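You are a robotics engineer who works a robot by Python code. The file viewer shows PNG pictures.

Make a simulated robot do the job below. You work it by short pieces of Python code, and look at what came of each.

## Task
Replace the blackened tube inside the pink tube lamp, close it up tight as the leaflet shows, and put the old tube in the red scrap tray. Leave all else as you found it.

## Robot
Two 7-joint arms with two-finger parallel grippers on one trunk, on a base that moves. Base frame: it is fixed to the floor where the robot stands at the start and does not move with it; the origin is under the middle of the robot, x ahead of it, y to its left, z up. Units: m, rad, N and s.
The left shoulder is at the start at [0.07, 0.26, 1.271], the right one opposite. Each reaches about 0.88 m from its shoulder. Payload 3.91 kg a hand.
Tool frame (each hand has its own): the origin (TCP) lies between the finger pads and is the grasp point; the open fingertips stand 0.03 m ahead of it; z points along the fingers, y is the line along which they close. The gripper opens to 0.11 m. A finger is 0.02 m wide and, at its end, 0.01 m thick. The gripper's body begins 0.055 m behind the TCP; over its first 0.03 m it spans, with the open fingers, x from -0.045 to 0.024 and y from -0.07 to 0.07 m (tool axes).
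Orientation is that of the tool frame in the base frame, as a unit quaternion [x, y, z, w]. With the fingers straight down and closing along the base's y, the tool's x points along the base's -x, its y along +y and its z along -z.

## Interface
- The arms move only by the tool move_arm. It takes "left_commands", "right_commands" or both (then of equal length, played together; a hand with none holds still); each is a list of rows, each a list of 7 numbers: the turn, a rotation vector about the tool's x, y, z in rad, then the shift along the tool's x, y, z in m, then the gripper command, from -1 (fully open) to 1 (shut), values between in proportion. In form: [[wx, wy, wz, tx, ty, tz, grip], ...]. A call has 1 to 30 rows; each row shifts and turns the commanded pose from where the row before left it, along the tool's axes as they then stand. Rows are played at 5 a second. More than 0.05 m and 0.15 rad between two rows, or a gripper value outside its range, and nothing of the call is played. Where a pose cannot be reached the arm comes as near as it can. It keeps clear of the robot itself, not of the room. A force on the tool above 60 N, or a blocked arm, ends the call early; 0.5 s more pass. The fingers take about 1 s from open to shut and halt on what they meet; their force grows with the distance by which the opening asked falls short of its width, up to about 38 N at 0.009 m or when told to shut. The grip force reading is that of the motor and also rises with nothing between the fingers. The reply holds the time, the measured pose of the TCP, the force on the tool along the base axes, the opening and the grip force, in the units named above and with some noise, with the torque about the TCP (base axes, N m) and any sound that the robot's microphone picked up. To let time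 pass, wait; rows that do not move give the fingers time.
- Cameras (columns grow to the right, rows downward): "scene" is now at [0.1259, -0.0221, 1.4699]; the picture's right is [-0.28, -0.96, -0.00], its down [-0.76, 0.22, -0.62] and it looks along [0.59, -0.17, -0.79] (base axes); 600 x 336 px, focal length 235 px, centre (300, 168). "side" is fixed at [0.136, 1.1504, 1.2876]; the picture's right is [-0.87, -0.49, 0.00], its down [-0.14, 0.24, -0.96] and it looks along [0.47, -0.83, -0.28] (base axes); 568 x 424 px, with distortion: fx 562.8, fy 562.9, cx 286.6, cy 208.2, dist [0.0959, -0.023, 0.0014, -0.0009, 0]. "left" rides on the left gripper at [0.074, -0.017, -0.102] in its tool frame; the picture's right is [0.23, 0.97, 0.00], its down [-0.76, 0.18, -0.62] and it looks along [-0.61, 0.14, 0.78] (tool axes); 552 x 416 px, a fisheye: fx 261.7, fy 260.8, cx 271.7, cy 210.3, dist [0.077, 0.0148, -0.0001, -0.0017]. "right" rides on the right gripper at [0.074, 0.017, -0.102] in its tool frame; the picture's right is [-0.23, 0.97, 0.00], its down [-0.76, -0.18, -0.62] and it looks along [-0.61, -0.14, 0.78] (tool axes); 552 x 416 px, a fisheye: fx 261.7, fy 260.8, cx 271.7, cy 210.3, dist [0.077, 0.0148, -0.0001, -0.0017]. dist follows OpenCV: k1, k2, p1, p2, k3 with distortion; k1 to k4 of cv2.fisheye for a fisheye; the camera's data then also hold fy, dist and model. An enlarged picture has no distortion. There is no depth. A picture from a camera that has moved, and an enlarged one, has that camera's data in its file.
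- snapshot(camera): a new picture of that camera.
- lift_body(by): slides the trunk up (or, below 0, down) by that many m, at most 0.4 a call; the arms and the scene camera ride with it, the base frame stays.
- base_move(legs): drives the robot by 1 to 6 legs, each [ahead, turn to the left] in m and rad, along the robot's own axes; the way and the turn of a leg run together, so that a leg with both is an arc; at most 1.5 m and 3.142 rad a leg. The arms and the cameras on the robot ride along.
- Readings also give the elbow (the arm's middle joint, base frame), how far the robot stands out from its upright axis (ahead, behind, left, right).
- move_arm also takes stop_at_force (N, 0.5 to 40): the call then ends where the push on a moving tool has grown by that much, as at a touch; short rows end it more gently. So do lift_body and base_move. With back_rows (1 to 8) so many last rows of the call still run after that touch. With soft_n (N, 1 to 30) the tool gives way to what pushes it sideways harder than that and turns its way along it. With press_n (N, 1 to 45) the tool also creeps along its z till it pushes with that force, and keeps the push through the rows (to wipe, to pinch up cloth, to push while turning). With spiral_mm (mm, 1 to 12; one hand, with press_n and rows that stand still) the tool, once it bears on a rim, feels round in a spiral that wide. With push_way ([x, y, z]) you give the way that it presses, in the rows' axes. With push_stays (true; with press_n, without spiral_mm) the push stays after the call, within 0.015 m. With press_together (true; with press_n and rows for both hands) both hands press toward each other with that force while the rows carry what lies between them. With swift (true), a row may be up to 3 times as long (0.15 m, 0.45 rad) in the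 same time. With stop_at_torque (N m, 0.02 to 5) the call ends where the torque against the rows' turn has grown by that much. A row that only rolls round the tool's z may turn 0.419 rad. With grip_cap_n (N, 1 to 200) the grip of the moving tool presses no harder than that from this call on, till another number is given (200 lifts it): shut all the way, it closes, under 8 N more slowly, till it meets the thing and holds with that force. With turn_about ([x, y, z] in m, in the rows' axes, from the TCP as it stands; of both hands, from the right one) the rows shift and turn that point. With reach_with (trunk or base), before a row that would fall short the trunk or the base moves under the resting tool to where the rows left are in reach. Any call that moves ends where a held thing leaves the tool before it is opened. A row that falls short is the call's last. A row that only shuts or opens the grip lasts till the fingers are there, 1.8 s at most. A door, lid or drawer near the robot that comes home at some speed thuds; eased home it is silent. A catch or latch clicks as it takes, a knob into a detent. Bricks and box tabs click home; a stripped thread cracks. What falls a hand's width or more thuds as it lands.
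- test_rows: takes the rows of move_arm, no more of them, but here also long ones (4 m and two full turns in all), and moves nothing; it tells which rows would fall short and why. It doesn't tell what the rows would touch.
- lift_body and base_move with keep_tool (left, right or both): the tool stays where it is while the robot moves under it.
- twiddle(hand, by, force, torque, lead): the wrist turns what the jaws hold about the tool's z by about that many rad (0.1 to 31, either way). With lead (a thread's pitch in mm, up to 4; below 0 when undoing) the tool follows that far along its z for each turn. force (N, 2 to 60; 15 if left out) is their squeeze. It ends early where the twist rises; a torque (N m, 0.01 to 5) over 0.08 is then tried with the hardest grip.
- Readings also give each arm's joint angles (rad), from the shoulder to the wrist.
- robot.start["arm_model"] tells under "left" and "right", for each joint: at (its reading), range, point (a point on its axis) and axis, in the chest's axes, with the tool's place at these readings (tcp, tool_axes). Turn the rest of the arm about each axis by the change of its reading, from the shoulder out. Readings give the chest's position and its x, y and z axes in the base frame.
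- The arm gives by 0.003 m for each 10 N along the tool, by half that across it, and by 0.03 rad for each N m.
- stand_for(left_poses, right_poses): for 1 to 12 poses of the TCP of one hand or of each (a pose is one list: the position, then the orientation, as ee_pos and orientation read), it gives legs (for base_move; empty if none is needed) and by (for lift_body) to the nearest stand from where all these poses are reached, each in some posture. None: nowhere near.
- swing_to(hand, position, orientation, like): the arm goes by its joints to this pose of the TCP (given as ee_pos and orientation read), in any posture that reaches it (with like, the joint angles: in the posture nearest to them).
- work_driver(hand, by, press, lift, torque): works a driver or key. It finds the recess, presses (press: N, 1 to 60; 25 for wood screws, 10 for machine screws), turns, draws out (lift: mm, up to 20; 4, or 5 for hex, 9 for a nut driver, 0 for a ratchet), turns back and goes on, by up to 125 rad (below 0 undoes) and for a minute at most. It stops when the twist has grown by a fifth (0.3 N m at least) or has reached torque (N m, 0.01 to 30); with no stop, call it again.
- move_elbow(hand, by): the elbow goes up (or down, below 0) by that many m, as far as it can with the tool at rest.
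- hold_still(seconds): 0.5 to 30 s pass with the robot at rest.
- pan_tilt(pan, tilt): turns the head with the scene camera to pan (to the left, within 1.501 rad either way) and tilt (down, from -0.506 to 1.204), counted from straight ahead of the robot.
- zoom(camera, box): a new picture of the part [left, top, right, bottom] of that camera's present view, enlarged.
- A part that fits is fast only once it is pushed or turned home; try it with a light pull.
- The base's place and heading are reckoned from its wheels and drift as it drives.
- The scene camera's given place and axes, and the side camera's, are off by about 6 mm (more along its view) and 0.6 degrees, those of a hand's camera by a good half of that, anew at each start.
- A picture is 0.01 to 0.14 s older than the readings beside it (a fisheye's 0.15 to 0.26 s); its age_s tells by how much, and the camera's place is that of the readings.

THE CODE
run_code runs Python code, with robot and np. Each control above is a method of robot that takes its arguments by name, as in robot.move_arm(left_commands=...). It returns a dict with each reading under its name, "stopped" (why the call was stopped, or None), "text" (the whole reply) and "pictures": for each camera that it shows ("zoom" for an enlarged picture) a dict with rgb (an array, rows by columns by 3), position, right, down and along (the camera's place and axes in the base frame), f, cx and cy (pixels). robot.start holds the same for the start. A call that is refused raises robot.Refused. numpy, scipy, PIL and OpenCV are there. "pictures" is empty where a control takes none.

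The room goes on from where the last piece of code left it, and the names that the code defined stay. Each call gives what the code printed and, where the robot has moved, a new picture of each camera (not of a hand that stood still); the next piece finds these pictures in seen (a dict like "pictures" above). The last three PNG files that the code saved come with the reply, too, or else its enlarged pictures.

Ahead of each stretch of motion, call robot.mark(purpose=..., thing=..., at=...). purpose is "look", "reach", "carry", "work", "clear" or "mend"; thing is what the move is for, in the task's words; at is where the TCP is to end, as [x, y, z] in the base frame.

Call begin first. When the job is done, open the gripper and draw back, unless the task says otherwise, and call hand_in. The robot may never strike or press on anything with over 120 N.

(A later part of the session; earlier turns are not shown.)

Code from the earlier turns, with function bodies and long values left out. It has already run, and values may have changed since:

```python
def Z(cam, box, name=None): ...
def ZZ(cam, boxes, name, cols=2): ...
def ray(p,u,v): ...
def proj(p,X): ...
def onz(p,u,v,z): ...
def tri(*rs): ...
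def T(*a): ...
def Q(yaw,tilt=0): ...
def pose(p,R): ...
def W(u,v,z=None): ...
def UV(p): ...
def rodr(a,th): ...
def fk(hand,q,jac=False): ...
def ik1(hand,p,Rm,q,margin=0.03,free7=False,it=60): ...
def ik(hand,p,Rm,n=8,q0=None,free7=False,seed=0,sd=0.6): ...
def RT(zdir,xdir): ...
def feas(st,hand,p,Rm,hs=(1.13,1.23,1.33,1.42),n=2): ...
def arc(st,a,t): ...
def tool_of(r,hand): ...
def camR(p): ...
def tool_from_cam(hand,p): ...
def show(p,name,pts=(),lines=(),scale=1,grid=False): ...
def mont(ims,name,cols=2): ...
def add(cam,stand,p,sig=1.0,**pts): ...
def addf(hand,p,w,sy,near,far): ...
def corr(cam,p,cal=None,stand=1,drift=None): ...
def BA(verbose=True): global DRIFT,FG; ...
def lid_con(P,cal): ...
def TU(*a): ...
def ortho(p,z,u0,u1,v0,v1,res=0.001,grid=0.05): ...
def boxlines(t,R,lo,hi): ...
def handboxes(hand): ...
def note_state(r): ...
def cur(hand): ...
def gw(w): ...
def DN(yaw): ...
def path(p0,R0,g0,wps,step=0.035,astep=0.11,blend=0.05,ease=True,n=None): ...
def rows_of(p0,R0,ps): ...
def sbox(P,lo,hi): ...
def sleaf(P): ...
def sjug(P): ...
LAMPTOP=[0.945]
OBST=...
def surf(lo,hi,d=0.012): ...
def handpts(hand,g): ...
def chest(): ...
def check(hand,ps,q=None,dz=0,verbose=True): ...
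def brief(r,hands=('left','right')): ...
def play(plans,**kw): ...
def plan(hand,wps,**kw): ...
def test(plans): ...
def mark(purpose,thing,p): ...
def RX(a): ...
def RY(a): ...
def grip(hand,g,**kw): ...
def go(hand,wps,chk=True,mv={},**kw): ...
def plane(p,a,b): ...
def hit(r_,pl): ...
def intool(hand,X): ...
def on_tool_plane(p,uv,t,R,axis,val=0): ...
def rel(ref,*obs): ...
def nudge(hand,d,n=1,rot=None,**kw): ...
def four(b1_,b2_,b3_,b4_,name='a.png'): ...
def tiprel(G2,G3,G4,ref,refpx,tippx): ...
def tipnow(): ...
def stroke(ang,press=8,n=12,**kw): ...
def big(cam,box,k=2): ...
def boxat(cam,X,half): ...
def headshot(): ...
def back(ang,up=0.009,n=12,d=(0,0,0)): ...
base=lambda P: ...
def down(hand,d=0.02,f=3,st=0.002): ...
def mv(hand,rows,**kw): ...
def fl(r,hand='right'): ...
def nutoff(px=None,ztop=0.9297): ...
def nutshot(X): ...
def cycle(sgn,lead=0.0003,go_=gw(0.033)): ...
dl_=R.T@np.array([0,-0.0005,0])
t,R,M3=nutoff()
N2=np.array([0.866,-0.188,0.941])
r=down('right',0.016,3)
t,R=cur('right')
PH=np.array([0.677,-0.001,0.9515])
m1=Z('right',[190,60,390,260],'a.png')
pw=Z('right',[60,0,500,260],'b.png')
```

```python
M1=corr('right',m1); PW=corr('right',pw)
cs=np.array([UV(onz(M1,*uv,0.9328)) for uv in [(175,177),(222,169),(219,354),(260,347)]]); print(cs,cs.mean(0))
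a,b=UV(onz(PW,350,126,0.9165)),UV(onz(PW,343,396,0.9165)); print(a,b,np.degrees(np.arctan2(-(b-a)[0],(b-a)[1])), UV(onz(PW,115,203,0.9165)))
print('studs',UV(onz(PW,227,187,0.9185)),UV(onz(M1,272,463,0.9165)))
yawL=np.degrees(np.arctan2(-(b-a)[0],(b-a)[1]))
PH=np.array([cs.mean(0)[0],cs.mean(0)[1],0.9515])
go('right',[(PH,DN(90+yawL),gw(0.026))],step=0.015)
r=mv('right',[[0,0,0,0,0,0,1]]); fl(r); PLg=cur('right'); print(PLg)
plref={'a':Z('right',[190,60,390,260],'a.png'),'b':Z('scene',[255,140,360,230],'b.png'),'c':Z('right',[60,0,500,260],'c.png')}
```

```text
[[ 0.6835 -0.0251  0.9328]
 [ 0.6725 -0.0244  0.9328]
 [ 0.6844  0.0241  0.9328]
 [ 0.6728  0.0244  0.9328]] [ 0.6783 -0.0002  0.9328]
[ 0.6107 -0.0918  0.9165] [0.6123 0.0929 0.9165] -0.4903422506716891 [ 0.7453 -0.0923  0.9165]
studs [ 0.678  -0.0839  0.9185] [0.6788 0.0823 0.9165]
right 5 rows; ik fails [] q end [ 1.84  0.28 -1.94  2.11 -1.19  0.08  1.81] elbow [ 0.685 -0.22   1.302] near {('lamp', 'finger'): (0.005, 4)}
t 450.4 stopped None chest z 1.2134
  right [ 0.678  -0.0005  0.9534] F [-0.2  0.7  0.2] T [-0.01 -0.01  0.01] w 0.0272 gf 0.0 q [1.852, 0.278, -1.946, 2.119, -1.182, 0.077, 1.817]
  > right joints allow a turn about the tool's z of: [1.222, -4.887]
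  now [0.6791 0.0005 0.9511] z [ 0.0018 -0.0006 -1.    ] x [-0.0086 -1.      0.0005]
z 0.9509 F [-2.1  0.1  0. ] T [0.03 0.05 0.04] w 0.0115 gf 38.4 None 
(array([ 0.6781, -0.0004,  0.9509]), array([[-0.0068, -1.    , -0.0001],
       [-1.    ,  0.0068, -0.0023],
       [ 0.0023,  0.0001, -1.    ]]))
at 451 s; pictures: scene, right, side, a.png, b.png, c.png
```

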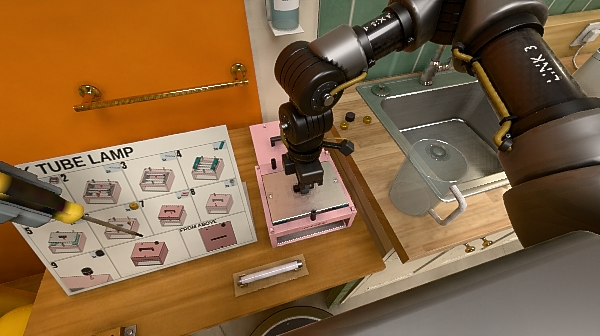

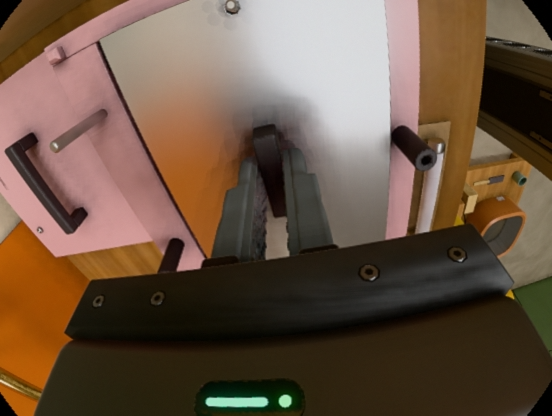

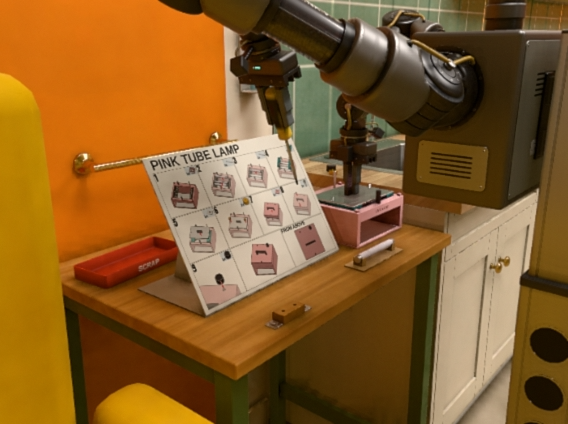

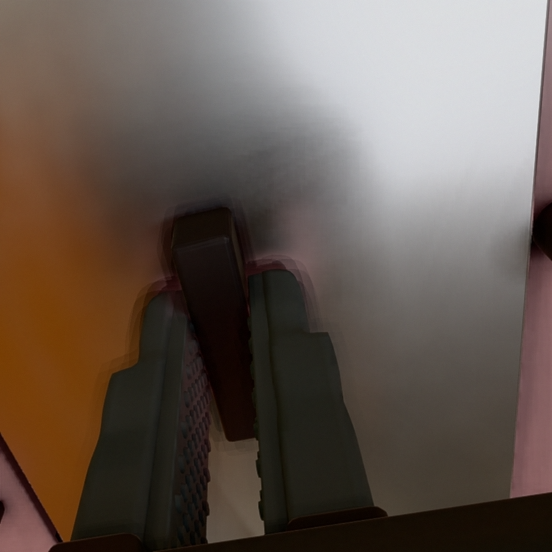

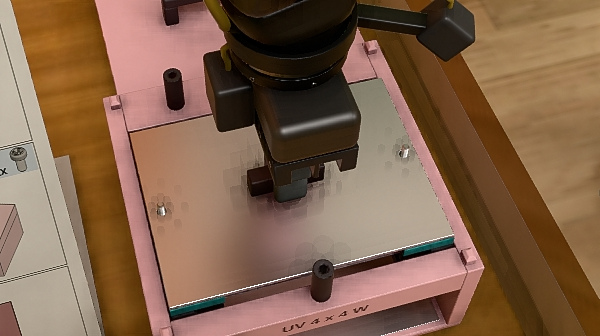

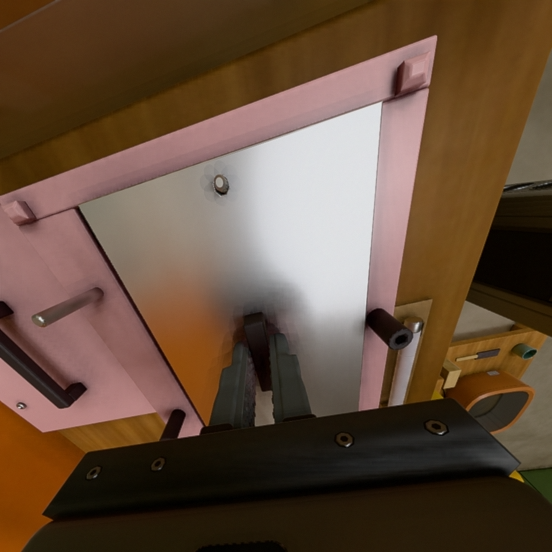

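```python
mark('work','reflector plate',PH+[0,0,0.02])
t,R=cur('right'); dl_=R.T@np.array([-0.0003,0,0])
r=mv('right',[[0,0,0,dl_[0],dl_[1],-0.002,1]]+[[0,0,0,0,0,-0.003,1]]*4,stop_at_force=8); fl(r)
PP=np.array([0.748,-0.233,0.9435])
t,R=cur('right')
p=plan('right',[((t[0],t[1],1.012),None,None,0.008),((0.715,-0.05,1.015),DN(135),None,0.02),((0.755,-0.13,1.012),DN(178),None,0.03),(PP+[0.005,0,0.06],DN(180),None,0.025),(PP+[0,0,0.008],DN(180))],step=0.028,astep=0.13)
check('right',p[2])
plp=surf((-0.093,-0.068,0.0335),(0.093,0.068,0.0365),0.006)
print({k:round(min(f_(plp@R_.T+pp).min() for pp,R_,g in p[2][2:]),3) for k,f_ in OBST.items()})
if not r['stopped']:
    mark('carry','reflector plate',PP); r=play({'right':p}); r=down('right',0.016,3); PLset=cur('right')
o1=Z('scene',[255,140,360,230],'a.png'); o2=Z('side',[315,160,405,220],'b.png'); o3=Z('scene',[310,95,430,215],'c.png')
```

```text
z 0.9638 F [ 0.3 -1.4 -1.3] T [-0.03  0.   -0.01] w 0.0115 gf 38.0 None 
right 21 rows; ik fails [] q end [ 1.98  0.78 -2.23  1.91 -1.13  0.15 -0.5 ] elbow [ 0.597 -0.39   1.311] near {('lamp', 'finger'): (0.027, 0), ('counter', 'finger'): (0.013, 20)}
{'table': np.float64(0.098), 'counter': np.float64(0.007), 'jug': np.float64(0.014), 'leaf': np.float64(0.05), 'rib': np.float64(0.132), 'lamp': np.float64(0.056), 'wall': np.float64(0.202), 'posts': np.float64(0.023), 'lid': np.float64(0.077)}
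t 457.4 stopped None chest z 1.2123
  right [ 0.7464 -0.235   0.9531] F [-0.1 -0.6 -2.2] T [-0.02  0.02 -0.03] w 0.0115 gf 37.9 q [1.986, 0.78, -2.225, 1.909, -1.143, 0.164, -0.497]
  > right joints allow a turn about the tool's z of: [3.491, -2.443]
t 459.2 stopped stopped in row 7 (right hand): the force on the tool changed by as much as was asked; the commanded pose now lies on the row's line, as far along as the tool got chest z 1.2123
  right [ 0.7455 -0.2343  0.9446] F [ 0.4 -0.1 -0.5] T [-0.02  0.02 -0.04] w 0.0115 gf 37.7 q [1.965, 0.778, -2.225, 1.906, -1.134, 0.148, -0.499]
  > right joints allow a turn about the tool's z of: [3.491, -2.443]
  > stopped in row 7 (right hand): the force on the tool changed by as much as was asked; the commanded pose now lies on the row's line, as far along as the tool got
  now [ 0.748  -0.235   0.9435]
at 459 s; pictures: scene, right, side, a.png, b.png, c.png
```

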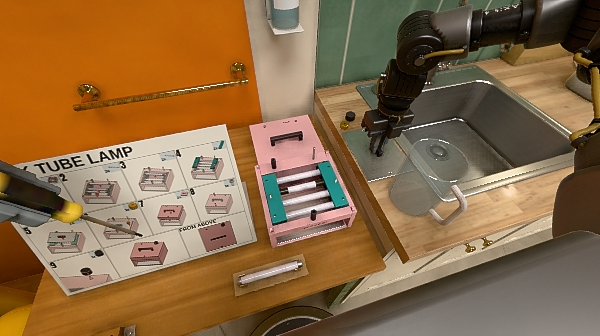

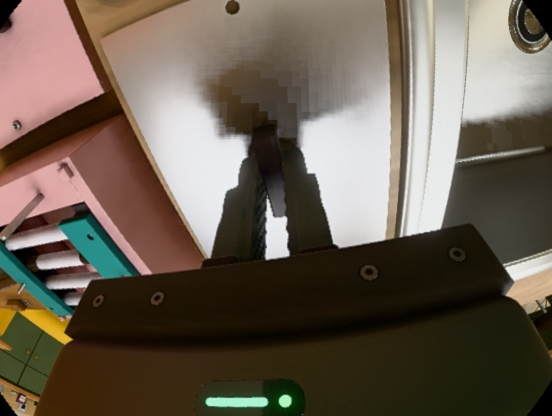

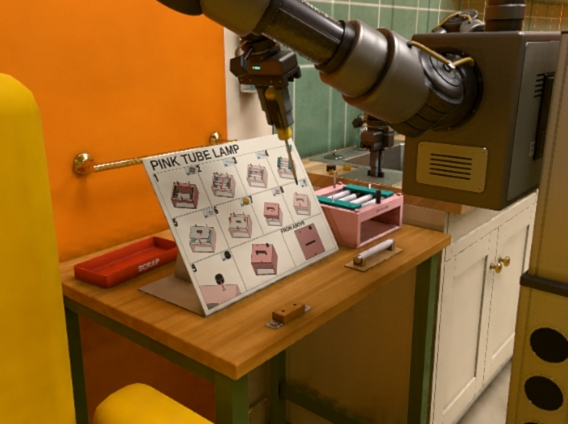

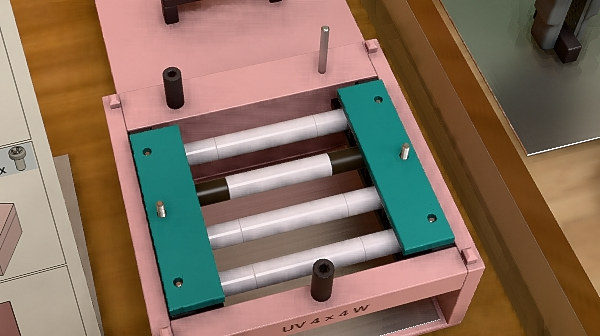

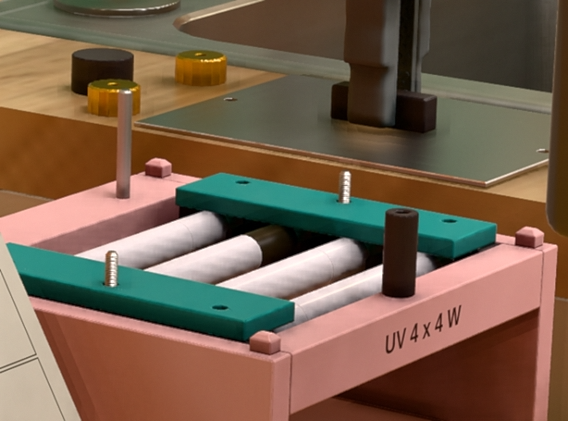

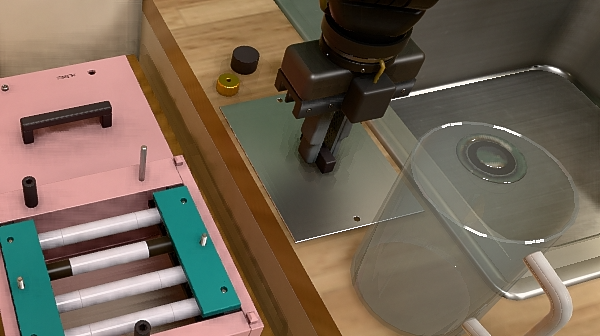

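```python
O1=corr('scene',o1); O2=corr('side',o2,stand=0)
for n,a,b in [('R bar front-in',(404,247),(453,240)),('R bar front-out',(454,237),(496,224)),('R bar rear-in',(338,87),(176,187)),('R bar rear-out',(382,79),(219,173)),('L bar front-in',(225,297),(294,304)),('L bar front-out',(170,308),(247,318)),('R hole f',(432,218),(450,221)),('R hole r',(378,99),(242,182)),('L hole f',(178,283),(220,307)),('stud R top',(406,146),(346,172)),('stud L top',(160,204),(111,252)),('black edge R top',(329,155),(250,236))]:
    print(n,TU((O1,*a),(O2,*b)))
for zz in (0.893,0.897):
    print(zz,[UV(onz(O1,*uv,zz)).round(4) for uv in [(265,137),(280,176),(293,217),(306,262)]])
print('L bar rear',UV(onz(O1,130,134,0.9145)),UV(onz(O1,179,124,0.9145)),'wall',UV(onz(O1,103,97,0.907)),UV(onz(O1,484,266,0.907)),UV(onz(O1,378,39,0.907)),'opening rear',UV(onz(O1,128,131,0.907)),UV(onz(O1,378,76,0.907)),'front',UV(onz(O1,172,320,0.907)),UV(onz(O1,456,246,0.907)))
```

```text
R bar front-in (array([ 0.6102, -0.0591,  0.914 ]), [0.0005, 0.0005])
R bar front-out (array([ 0.6086, -0.092 ,  0.914 ]), [0.0, 0.0])
R bar rear-in (array([ 0.7441, -0.0609,  0.9137]), [0.0002, 0.0002])
R bar rear-out (array([ 0.7434, -0.094 ,  0.9132]), [0.0005, 0.0005])
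L bar front-in (array([0.6102, 0.0577, 0.9131]), [0.0006, 0.0006])
L bar front-out (array([0.6106, 0.0909, 0.9155]), [0.0002, 0.0002])
R hole f (array([ 0.6252, -0.0839,  0.9141]), [0.0, 0.0])
R hole r (array([ 0.726 , -0.0845,  0.914 ]), [0.0001, 0.0001])
L hole f (array([0.6265, 0.0831, 0.9146]), [0.0007, 0.0007])
stud R top (array([ 0.6748, -0.0838,  0.9267]), [0.0002, 0.0002])
stud L top (array([0.6768, 0.0825, 0.9269]), [0.0007, 0.0007])
black edge R top (array([ 0.6934, -0.0383,  0.9062]), [0.0014, 0.0014])
0.893 [array([ 0.7307, -0.0024,  0.893 ]), array([ 0.696 , -0.0033,  0.893 ]), array([ 0.6623, -0.0023,  0.893 ]), array([ 0.628 , -0.0006,  0.893 ])]
0.897 [array([ 0.728 , -0.0017,  0.897 ]), array([ 0.6935, -0.0025,  0.897 ]), array([ 0.6601, -0.0016,  0.897 ]), array([0.6261, 0.0002, 0.897 ])]
L bar rear [0.7441 0.0902 0.9145] [0.7431 0.056  0.9145] wall [0.7874 0.1026 0.907 ] [ 0.5875 -0.1045  0.907 ] [ 0.7851 -0.1074  0.907 ] opening rear [0.7526 0.0909 0.907 ] [ 0.7509 -0.0947  0.907 ] front [0.6068 0.0913 0.907 ] [ 0.6054 -0.0933  0.907 ]
at 459 s; pictures: none, as the robot has not moved
```

```python
LAMPTOP[0]=0.907
OBST['plate']=lambda P:np.minimum(sbox(P,(0.656,-0.302,0.9),(0.84,-0.168,0.909)),sbox(P,(0.723,-0.241,0.9),(0.773,-0.229,0.926)))
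t,R=cur('right'); mark('clear','reflector plate',t+[0,0,0.05])
grip('right',gw(0.028))
BR=np.array([0.6765,-0.0765,0.9412]); mark('reach','right teal bar',BR)
go('right',[(t+[0,0.003,0.055],None,None,0.025),(BR+[0.003,-0.005,0.07],DN(179.5),gw(0.046),0.025),(BR+[0,0,0.035],DN(179.5))])
m1=Z('right',[170,20,390,260],'a.png')
```

```text
t 459.8 stopped None chest z 1.2123
  right [ 0.7456 -0.2342  0.9444] F [-0.7 -0.   0.1] T [ 0.02 -0.03  0.01] w 0.0281 gf 0.1 q [1.963, 0.778, -2.225, 1.904, -1.134, 0.148, -0.499]
  > left_mean force: [-0.01, 0.33, -0.83]
  > right_mean force: [-0.04, -0.36, -0.32]
  > right joints allow a turn about the tool's z of: [3.491, -2.443]
right 9 rows; ik fails [] q end [ 1.98  0.48 -2.05  2.23 -1.13  0.12  0.13] elbow [ 0.65  -0.292  1.337] near {('counter', 'finger'): (0.017, 0), ('plate', 'finger'): (0.007, 0)}
t 462.1 stopped None chest z 1.2207
  right [ 0.6764 -0.0775  0.977 ] F [-0.5 -0.6 -0.5] T [-0.01 -0.03  0.01] w 0.0454 gf 0.0 q [1.957, 0.473, -2.049, 2.224, -1.133, 0.105, 0.127]
  > right joints allow a turn about the tool's z of: [2.793, -3.142]
  now [ 0.6767 -0.0766  0.9762] z [-0.0024 -0.0005 -1.    ] x [ 1.     -0.0068 -0.0024]
at 462 s; pictures: scene, right, side, a.png
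```

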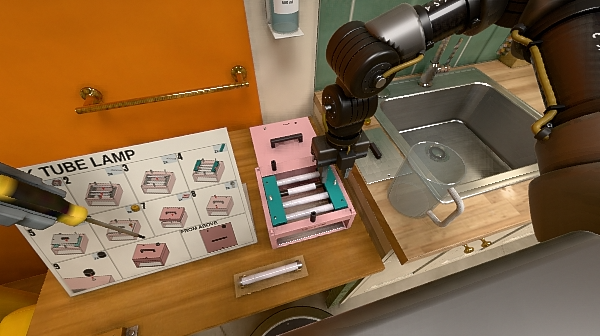

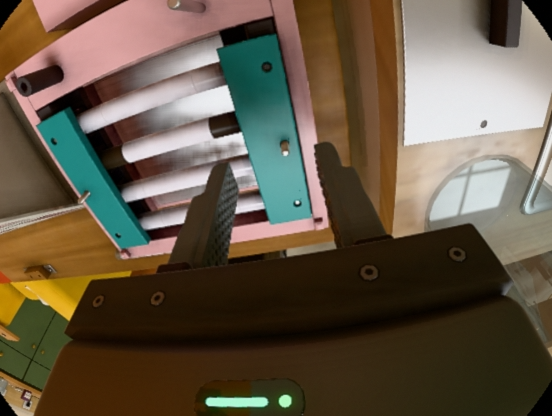

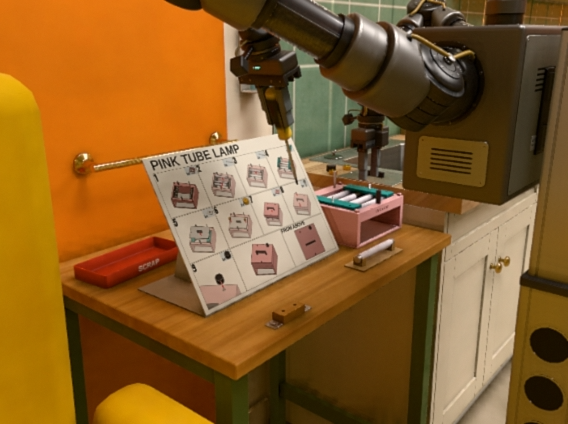

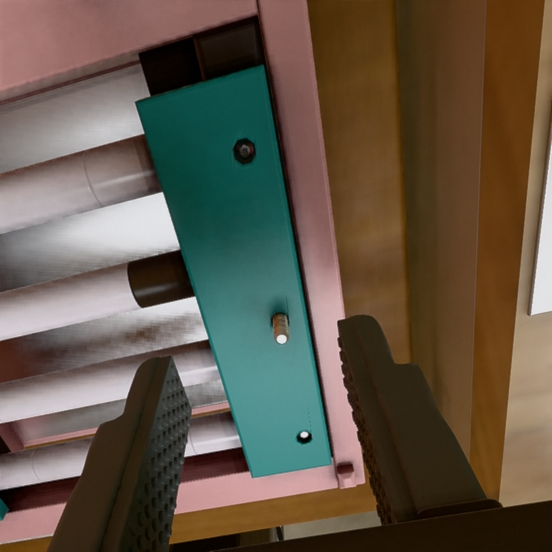

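```python
M1=corr('right',m1)
cs=np.array([UV(onz(M1,*uv,0.914)) for uv in [(135,101),(265,65),(252,477),(332,464)]]); print(cs,cs.mean(0))
dd=(cs[0]+cs[1]-cs[2]-cs[3]); yb=np.degrees(np.arctan2(dd[1],dd[0])); print(yb)
print('holes',[UV(onz(M1,*uv,0.914)) for uv in [(244,151),(279,322),(304,437)]])
BR=np.array([cs.mean(0)[0],cs.mean(0)[1],0.9412])
go('right',[(BR+[0,0,0.004],DN(180+yb),gw(0.044))],step=0.015)
r=down('right',0.008,2.5,st=0.001)
m3=Z('right',[180,60,400,280],'a.png'); m4=Z('side',[345,170,395,205],'b.png')
```

```text
[[ 0.7427 -0.0588  0.914 ]
 [ 0.7422 -0.0932  0.914 ]
 [ 0.6093 -0.058   0.914 ]
 [ 0.6088 -0.0917  0.914 ]] [ 0.6757 -0.0754  0.914 ]
-0.4961481792235659
holes [array([ 0.7253, -0.0836,  0.914 ]), array([ 0.6745, -0.0829,  0.914 ]), array([ 0.6251, -0.0829,  0.914 ])]
right 5 rows; ik fails [] q end [ 1.88  0.46 -2.08  2.21 -1.11  0.02  0.12] elbow [ 0.664 -0.286  1.315] near {('lamp', 'finger'): (0.008, 4)}
t 463.8 stopped None chest z 1.2207
  right [ 0.6745 -0.0742  0.9469] F [ 0.2 -0.7 -0.3] T [0.01 0.02 0.01] w 0.044 gf 0.0 q [1.881, 0.456, -2.07, 2.208, -1.122, 0.016, 0.124]
  > right joints allow a turn about the tool's z of: [2.793, -3.142]
  now [ 0.6754 -0.0744  0.9446] z [ 0.0045 -0.0029 -1.    ] x [ 1.     -0.0069  0.0045]
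t 465.9 stopped stopped in row 8 (right hand): the force on the tool changed by as much as was asked; the commanded pose now lies on the row's line, as far along as the tool got chest z 1.2207
  right [ 0.6763 -0.0732  0.9405] F [-0.6  0.3  0.1] T [-0.03  0.03 -0.02] w 0.044 gf 0.0 q [1.866, 0.45, -2.073, 2.199, -1.121, 0.003, 0.117]
  > right joints allow a turn about the tool's z of: [2.793, -3.142]
  > stopped in row 8 (right hand): the force on the tool changed by as much as was asked; the commanded pose now lies on the row's line, as far along as the tool got
  now [ 0.6763 -0.074   0.9385]
at 466 s; pictures: scene, right, side, a.png, b.png
```

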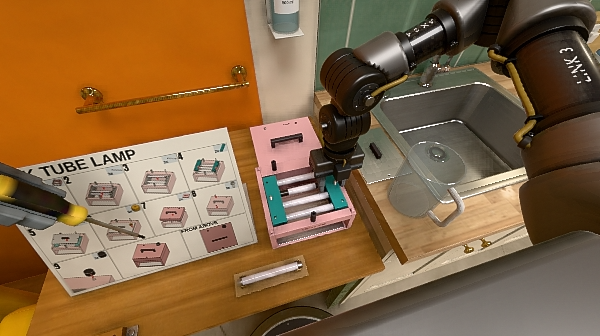

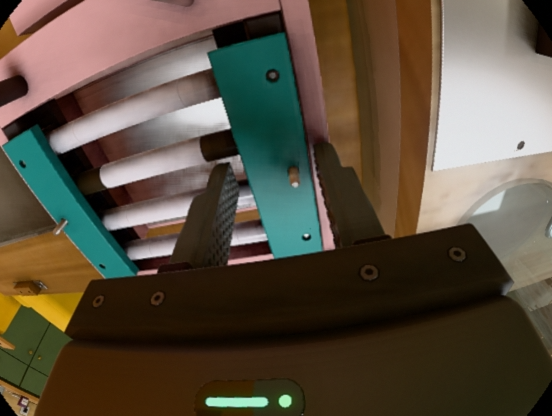

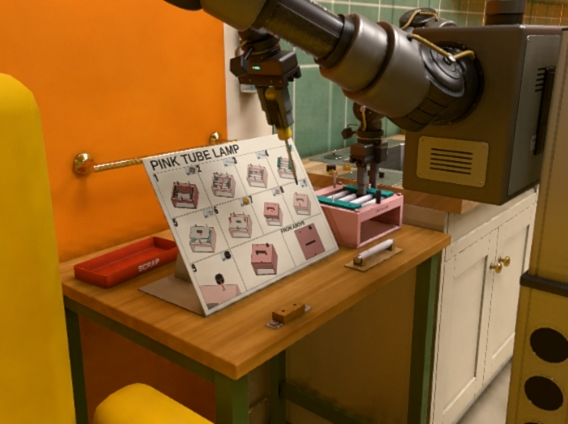

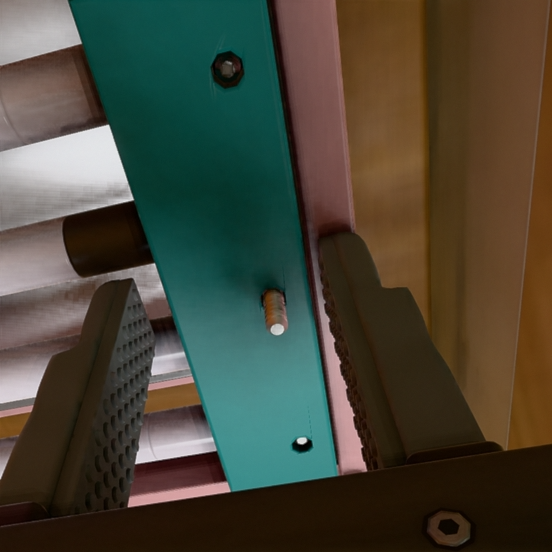

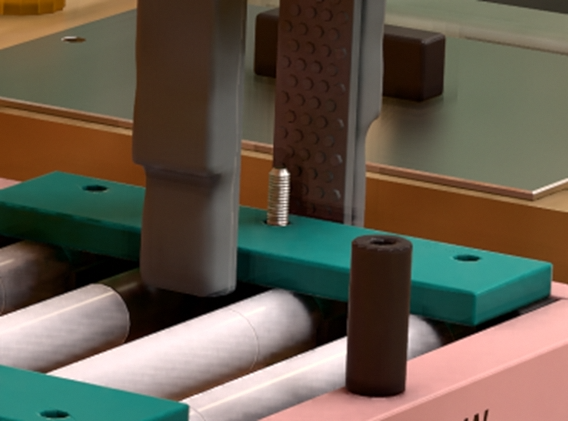

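```python
t,R=cur('right'); M3=corr('right',m3)
ea=on_tool_plane(M3,(152,250),t,R,2,t[2]-0.914); eb=on_tool_plane(M3,(305,240),t,R,2,t[2]-0.914); print(ea,eb,(ea[1]+eb[1])/2)
r=mv('right',[[0,0,0,0,(ea[1]+eb[1])/2,-0.001,gw(0.04)],[0,0,0,0,0,0,1]],grip_cap_n=30); fl(r); BRg=cur('right'); print(BRg)
brref=Z('right',[170,20,390,260],'a.png')
mark('work','right teal bar',BR+[0,0,0.025])
r=mv('right',[[0,0,0,0,0,-0.002,1]]*3+[[0,0,0,0,0,-0.004,1]]*4,stop_at_force=8); fl(r)
m3=Z('right',[170,20,390,260],'b.png'); m4=Z('side',[335,160,405,215],'c.png')
```

```text
[ 0.0175 -0.0146  0.0245] [0.0122 0.0197 0.0245] 0.002545518683156594
z 0.9388 F [ 0.3  2.2 -0.1] T [ 0.1  -0.   -0.02] w 0.0333 gf 29.4 None 
(array([ 0.6758, -0.0747,  0.9388]), array([[ 1.    , -0.0065,  0.0032],
       [-0.0065, -1.    , -0.0005],
       [ 0.0032,  0.0005, -1.    ]]))
z 0.9598 F [-0.5  0.   0.2] T [-0.03 -0.02 -0.02] w 0.0333 gf 29.2 None
at 469 s; pictures: scene, right, side, a.png, b.png, c.png
```

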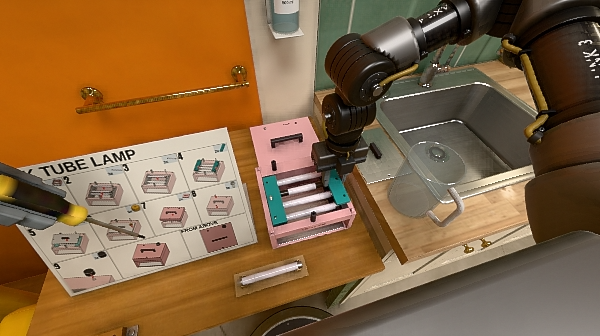

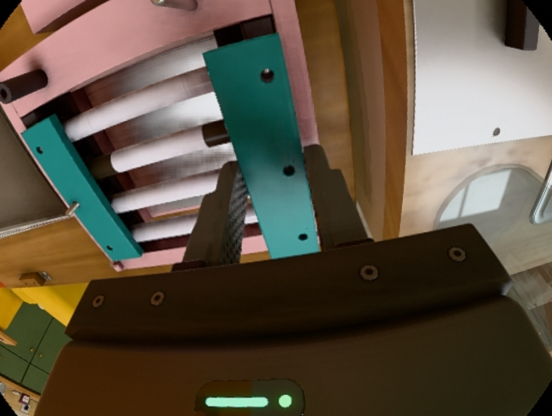

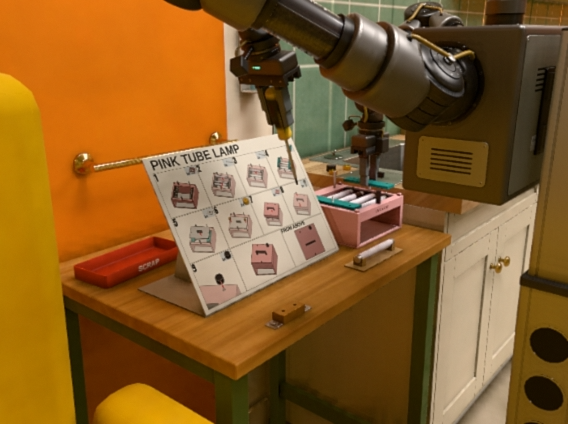

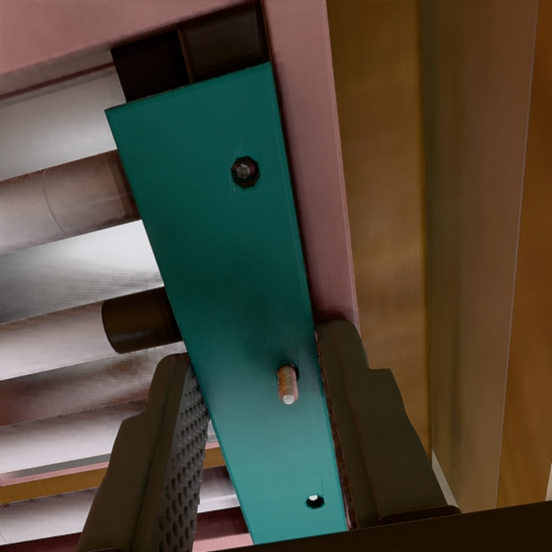

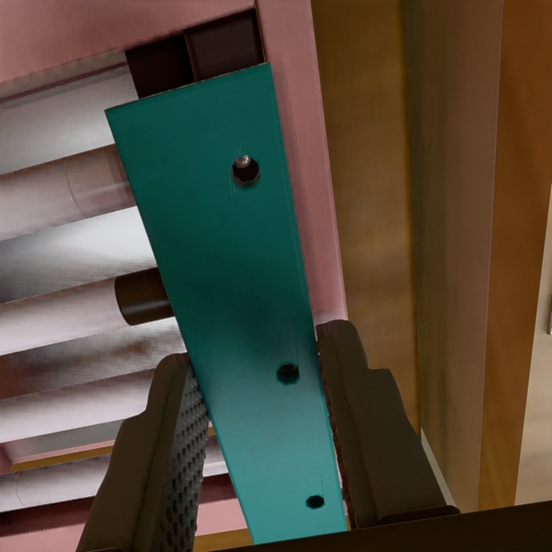

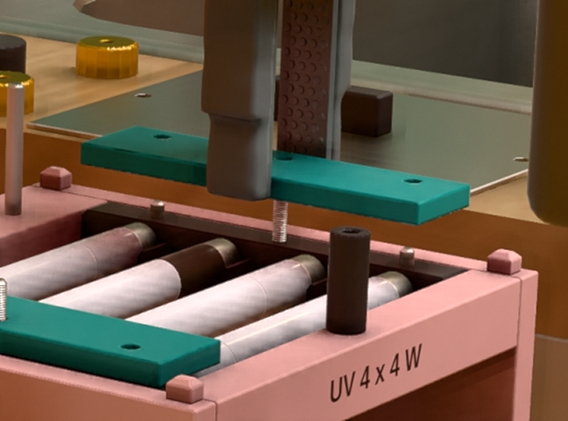

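```python
B1p=np.array([0.748,-0.276,0.9415])
t,R=cur('right'); mark('carry','right teal bar',B1p)
p=plan('right',[(t+[0,-0.003,0.045],None,None,0.02),((0.745,-0.17,1.005),DN(180),None,0.04),(B1p+[0.003,0.002,0.055],DN(180),None,0.025),(B1p+[0,0,0.01],DN(180))],step=0.028)
check('right',p[2]); brp=surf((-0.068,-0.017,0.025),(0.068,0.017,0.033),0.006)
print({k:round(min(f_(brp@R_.T+pp).min() for pp,R_,g in p[2][1:]),3) for k,f_ in OBST.items()})
r=play({'right':p}); r=down('right',0.018,2.5); B1set=cur('right')
m3=Z('right',[150,20,430,280],'a.png'); o3=Z('scene',[340,115,430,195],'b.png'); o1=Z('scene',[255,140,360,230],'c.png')
```

```text
right 13 rows; ik fails [] q end [ 1.97  0.86 -2.24  1.86 -1.16  0.15 -0.63] elbow [ 0.577 -0.415  1.306] near {('counter', 'finger'): (0.013, 12), ('plate', 'finger'): (0.012, 12)}
{'table': np.float64(0.135), 'counter': np.float64(0.01), 'jug': np.float64(0.04), 'leaf': np.float64(0.202), 'rib': np.float64(0.286), 'lamp': np.float64(0.048), 'wall': np.float64(0.237), 'posts': np.float64(0.022), 'lid': np.float64(0.12), 'plate': np.float64(0.009)}
t 471.9 stopped None chest z 1.2218
  right [ 0.7469 -0.2759  0.9531] F [-0.1  0.3 -0.9] T [-0.02  0.01 -0.02] w 0.0333 gf 29.6 q [1.967, 0.864, -2.238, 1.857, -1.157, 0.147, -0.63]
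  > right joints allow a turn about the tool's z of: [3.665, -2.443]
t 474.0 stopped stopped in row 8 (right hand): the force on the tool changed by as much as was asked; the commanded pose now lies on the row's line, as far along as the tool got chest z 1.2193
  right [ 0.7484 -0.2756  0.9425] F [-0.4  0.   0.4] T [ 0.01 -0.08  0.  ] w 0.0333 gf 29.6 q [1.929, 0.871, -2.203, 1.847, -1.169, 0.126, -0.641]
  > right joints allow a turn about the tool's z of: [3.665, -2.443]
  > stopped in row 8 (right hand): the force on the tool changed by as much as was asked; the commanded pose now lies on the row's line, as far along as the tool got
  now [ 0.7478 -0.2761  0.9417]
at 474 s; pictures: scene, right, side, a.png, b.png, c.png
```

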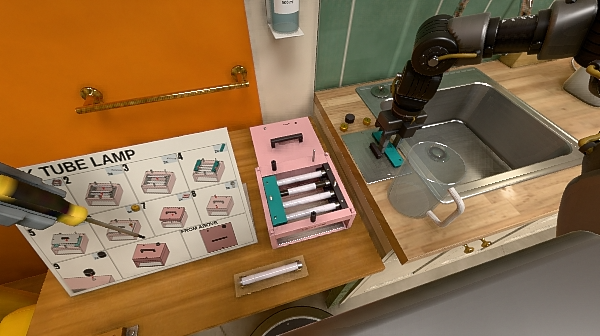

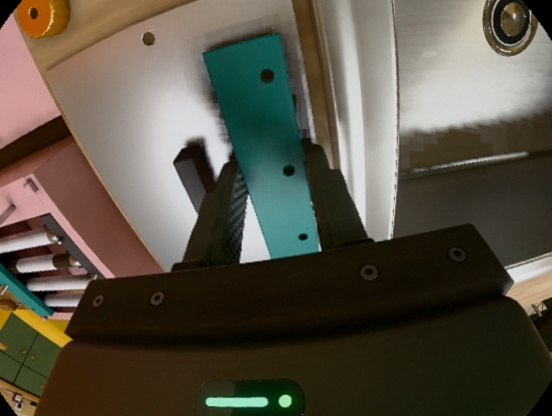

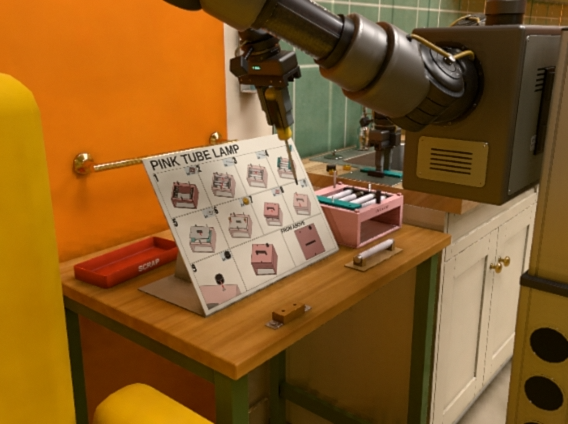

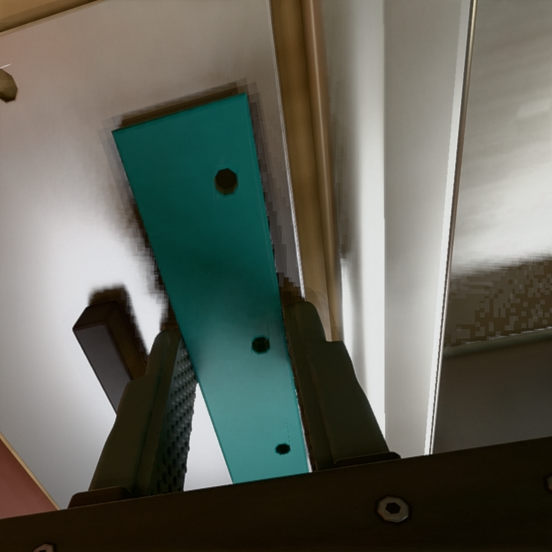

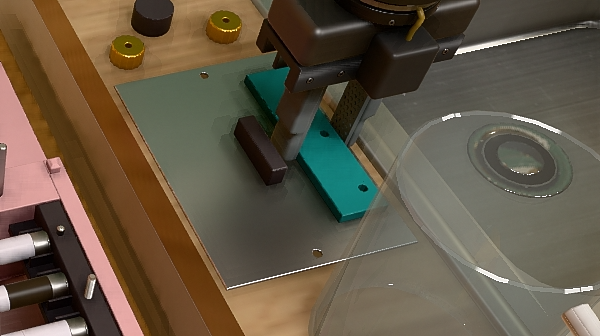

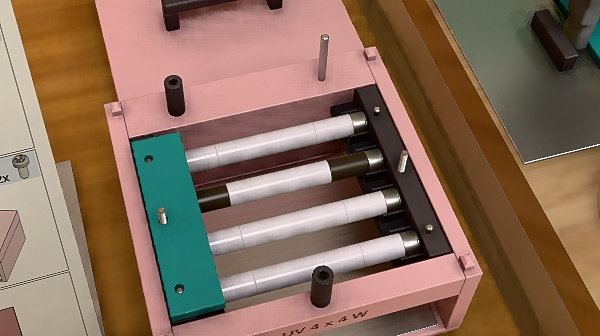

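```python
t,R=cur('right'); mark('clear','right teal bar',t+[0,0,0.05])
r=mv('right',[[0,0,0,0,0,0,gw(0.041)]]); fl(r)
BL=np.array([0.677,0.0745,0.9395]); mark('reach','left teal bar',BL)
go('right',[(t+[0,0,0.03],None,None,0.005),(t+[-0.002,0.01,0.07],None,None,0.025),((0.70,-0.06,1.015),DN(179.5),gw(0.046),0.05),(BL+[0,-0.005,0.07],DN(179.5),None,0.025),(BL+[0,0,0.035],DN(179.5))])
m1=Z('right',[170,20,390,260],'a.png')
```

```text
z 0.9408 F [-0.2  0.   0.3] T [-0.01  0.01 -0.03] w 0.0413 gf 0.1 None 
right 15 rows; ik fails [] q end [ 1.89  0.08 -1.91  1.99 -1.16  0.16  0.33] elbow [ 0.688 -0.146  1.327] near {('counter', 'finger'): (0.014, 0), ('plate', 'finger'): (0.004, 0), ('leaf', 'body'): (0.03, 14)}
t 478.2 stopped None chest z 1.2192
  right [0.6758 0.0747 0.9793] F [ 0.7 -0.4  0.4] T [0.   0.   0.01] w 0.0451 gf 0.2 q [1.885, 0.089, -1.894, 2.002, -1.175, 0.169, 0.328]
  > right joints allow a turn about the tool's z of: [2.618, -3.316]
  now [0.675  0.0749 0.9779] z [-0.0036  0.0016 -1.    ] x [ 1.     -0.0049 -0.0036]
at 478 s; pictures: scene, right, side, a.png
```

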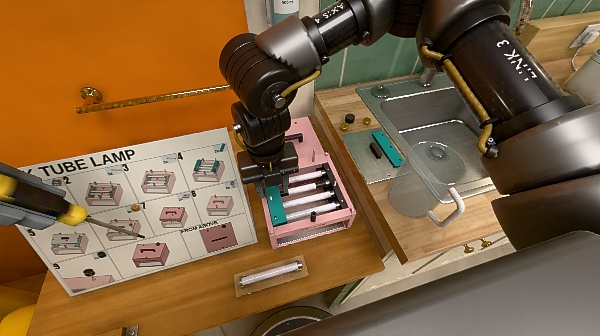

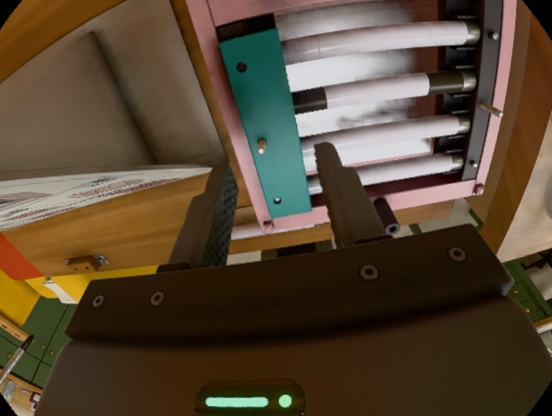

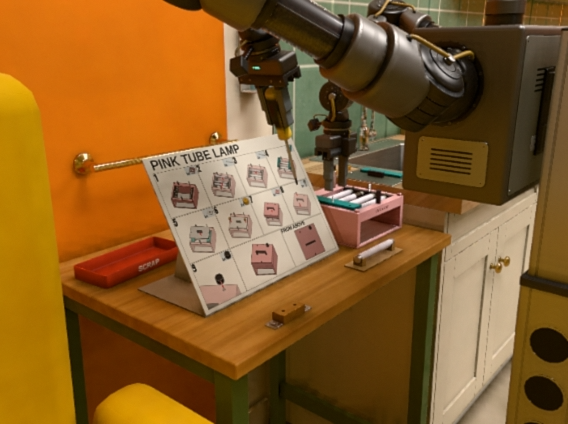

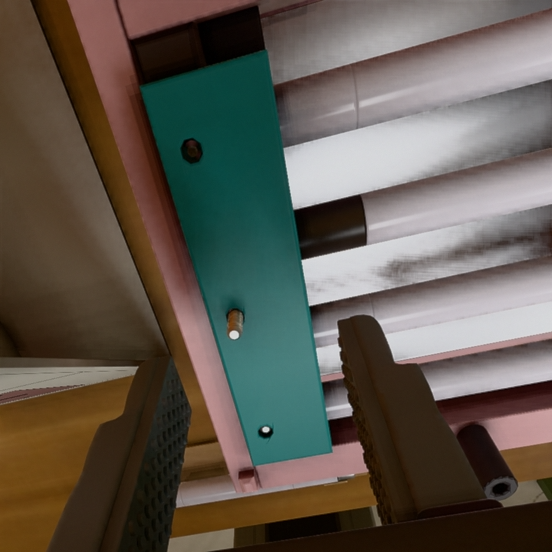

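```python
M1=corr('right',m1)
cs=np.array([UV(onz(M1,*uv,0.914)) for uv in [(140,85),(267,50),(254,466),(332,452)]]); print(cs,cs.mean(0))
dd=(cs[0]+cs[1]-cs[2]-cs[3]); yb=np.degrees(np.arctan2(dd[1],dd[0])); print(yb)
print('holes',[UV(onz(M1,*uv,0.914)) for uv in [(192,150),(235,317),(265,431)]])
BL=np.array([cs.mean(0)[0],cs.mean(0)[1],0.9395])
go('right',[(BL+[0,0,0.005],DN(180+yb),gw(0.044))],step=0.015)
r=down('right',0.008,2.5,st=0.001)
m3=Z('right',[170,20,390,260],'a.png')
```

```text
[[0.7437 0.0908 0.914 ]
 [0.7431 0.0574 0.914 ]
 [0.6116 0.0916 0.914 ]
 [0.6118 0.0589 0.914 ]] [0.6776 0.0747 0.914 ]
-0.5239480050665828
holes [array([0.7268, 0.0821, 0.914 ]), array([0.677 , 0.0828, 0.914 ]), array([0.6283, 0.0832, 0.914 ])]
right 5 rows; ik fails [] q end [ 1.82  0.07 -1.94  1.97 -1.16  0.1   0.31] elbow [ 0.695 -0.142  1.302] near {('leaf', 'body'): (0.014, 4), ('lamp', 'finger'): (0.007, 4)}
t 479.8 stopped None chest z 1.2228
  right [0.6774 0.0738 0.9435] F [ 0.1 -0.7  0.3] T [-0.02 -0.01 -0.02] w 0.0443 gf 0.0 q [1.822, 0.07, -1.958, 1.972, -1.14, 0.091, 0.316]
  > right joints allow a turn about the tool's z of: [2.618, -3.316]
  now [0.6783 0.0739 0.9425] z [ 0.0023 -0.0025 -1.    ] x [ 0.9999 -0.0128  0.0023]
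t 481.6 stopped stopped in row 6 (right hand): the force on the tool changed by as much as was asked; the commanded pose now lies on the row's line, as far along as the tool got chest z 1.2227
  right [0.68   0.075  0.9403] F [-0.4 -1.3  1. ] T [-0.03 -0.02  0.  ] w 0.0442 gf 0.1 q [1.815, 0.066, -1.962, 1.965, -1.138, 0.086, 0.311]
  > right joints allow a turn about the tool's z of: [2.618, -3.316]
  > stopped in row 6 (right hand): the force on the tool changed by as much as was asked; the commanded pose now lies on the row's line, as far along as the tool got
  now [0.6789 0.0736 0.9392]
at 482 s; pictures: scene, right, side, a.png
```

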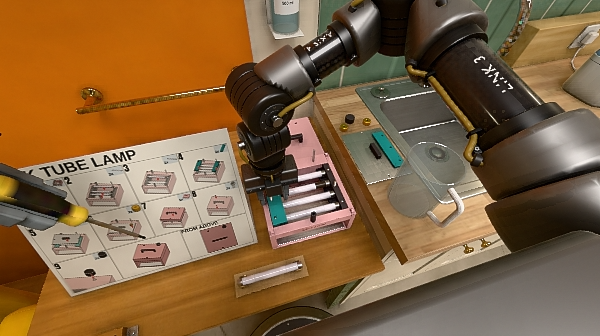

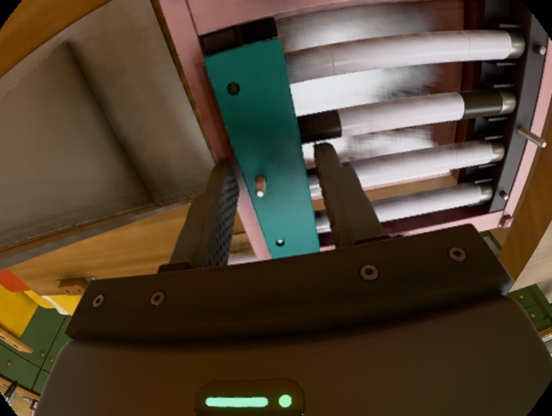

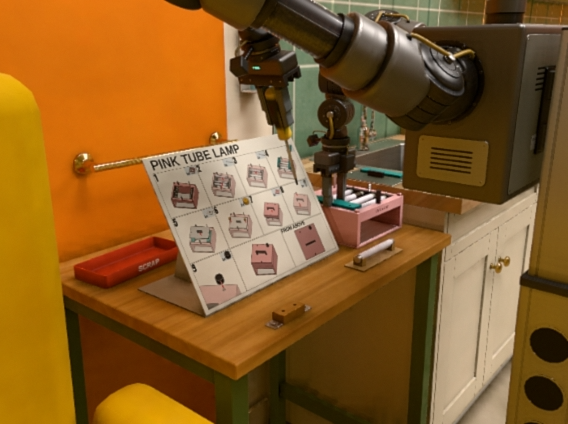

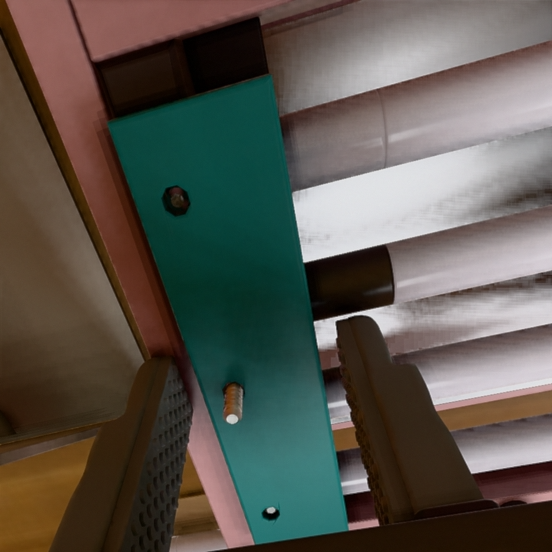

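```python
t,R=cur('right'); M3=corr('right',m3)
ea=on_tool_plane(M3,(181,334),t,R,2,t[2]-0.914); eb=on_tool_plane(M3,(311,320),t,R,2,t[2]-0.914); print(ea,eb,(ea[1]+eb[1])/2)
r=mv('right',[[0,0,0,0,0.7*(ea[1]+eb[1])/2,-0.001,gw(0.04)],[0,0,0,0,0,0,1]],grip_cap_n=30); fl(r); BLg=cur('right'); print(BLg)
blref=Z('right',[170,20,390,260],'a.png')
mark('work','left teal bar',BL+[0,0,0.025])
r=mv('right',[[0,0,0,0,0,-0.002,1]]*3+[[0,0,0,0,0,-0.004,1]]*4,stop_at_force=8); fl(r)
B2p=np.array([0.748,-0.193,0.9415])
if not r['stopped'] and r['right_grip_width']>0.03:
    t,R=cur('right'); mark('carry','left teal bar',B2p)
    p=plan('right',[(t+[0,-0.004,0.05],None,None,0.02),((0.70,-0.08,1.012),DN(180),None,0.04),(B2p+[0,0.003,0.06],DN(180),None,0.025),(B2p+[0,0,0.01],DN(180))],step=0.028)
    check('right',p[2]); print({k:round(min(f_(brp@R_.T+pp).min() for pp,R_,g in p[2][1:]),3) for k,f_ in OBST.items()})
    r=play({'right':p}); r=down('right',0.018,2.5); B2set=cur('right')
o1=Z('scene',[260,155,355,225],'b.png'); o2=Z('side',[315,170,405,220],'c.png')
```

```text
[ 0.0169 -0.0172  0.0252] [0.0132 0.0164 0.0252] -0.0004041380368522123
z 0.9406 F [-1.4 -1.2  1.4] T [-0.01 -0.03  0.  ] w 0.0333 gf 28.8 None 
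(array([0.6784, 0.0751, 0.9406]), array([[ 0.9999, -0.0128,  0.0026],
       [-0.0128, -0.9999, -0.0021],
       [ 0.0026,  0.002 , -1.    ]]))
z 0.962 F [ 1.3 -0.2 -0.4] T [-0.01  0.01  0.01] w 0.0333 gf 28.5 None 
right 15 rows; ik fails [] q end [ 1.9   0.71 -2.13  1.92 -1.17  0.12 -0.4 ] elbow [ 0.618 -0.37   1.306] near {('leaf', 'body'): (0.027, 0), ('counter', 'finger'): (0.013, 14), ('plate', 'finger'): (0.012, 14)}
{'table': np.float64(0.105), 'counter': np.float64(0.01), 'jug': np.float64(0.045), 'leaf': np.float64(0.051), 'rib': np.float64(0.135), 'lamp': np.float64(0.052), 'wall': np.float64(0.238), 'posts': np.float64(0.025), 'lid': np.float64(0.087), 'plate': np.float64(0.009)}
t 488.2 stopped None chest z 1.2228
  right [ 0.7481 -0.1935  0.9531] F [-0.1 -0.6 -0.7] T [ 0.03 -0.02  0.  ] w 0.0333 gf 28.6 q [1.89, 0.717, -2.112, 1.929, -1.182, 0.112, -0.4]
  > right joints allow a turn about the tool's z of: [3.316, -2.618]
t 489.9 stopped stopped in row 6 (right hand): the force on the tool changed by as much as was asked; the commanded pose now lies on the row's line, as far along as the tool got chest z 1.2228
  right [ 0.7474 -0.1938  0.9442] F [ 0.7 -0.3  0.4] T [ 0.   -0.01 -0.03] w 0.0333 gf 28.9 q [1.871, 0.719, -2.114, 1.923, -1.173, 0.094, -0.403]
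  > right joints allow a turn about the tool's z of: [3.316, -2.618]
  > stopped in row 6 (right hand): the force on the tool changed by as much as was asked; the commanded pose now lies on the row's line, as far along as the tool got
  now [ 0.7479 -0.1945  0.9431]
at 490 s; pictures: scene, right, side, a.png, b.png, c.png
```

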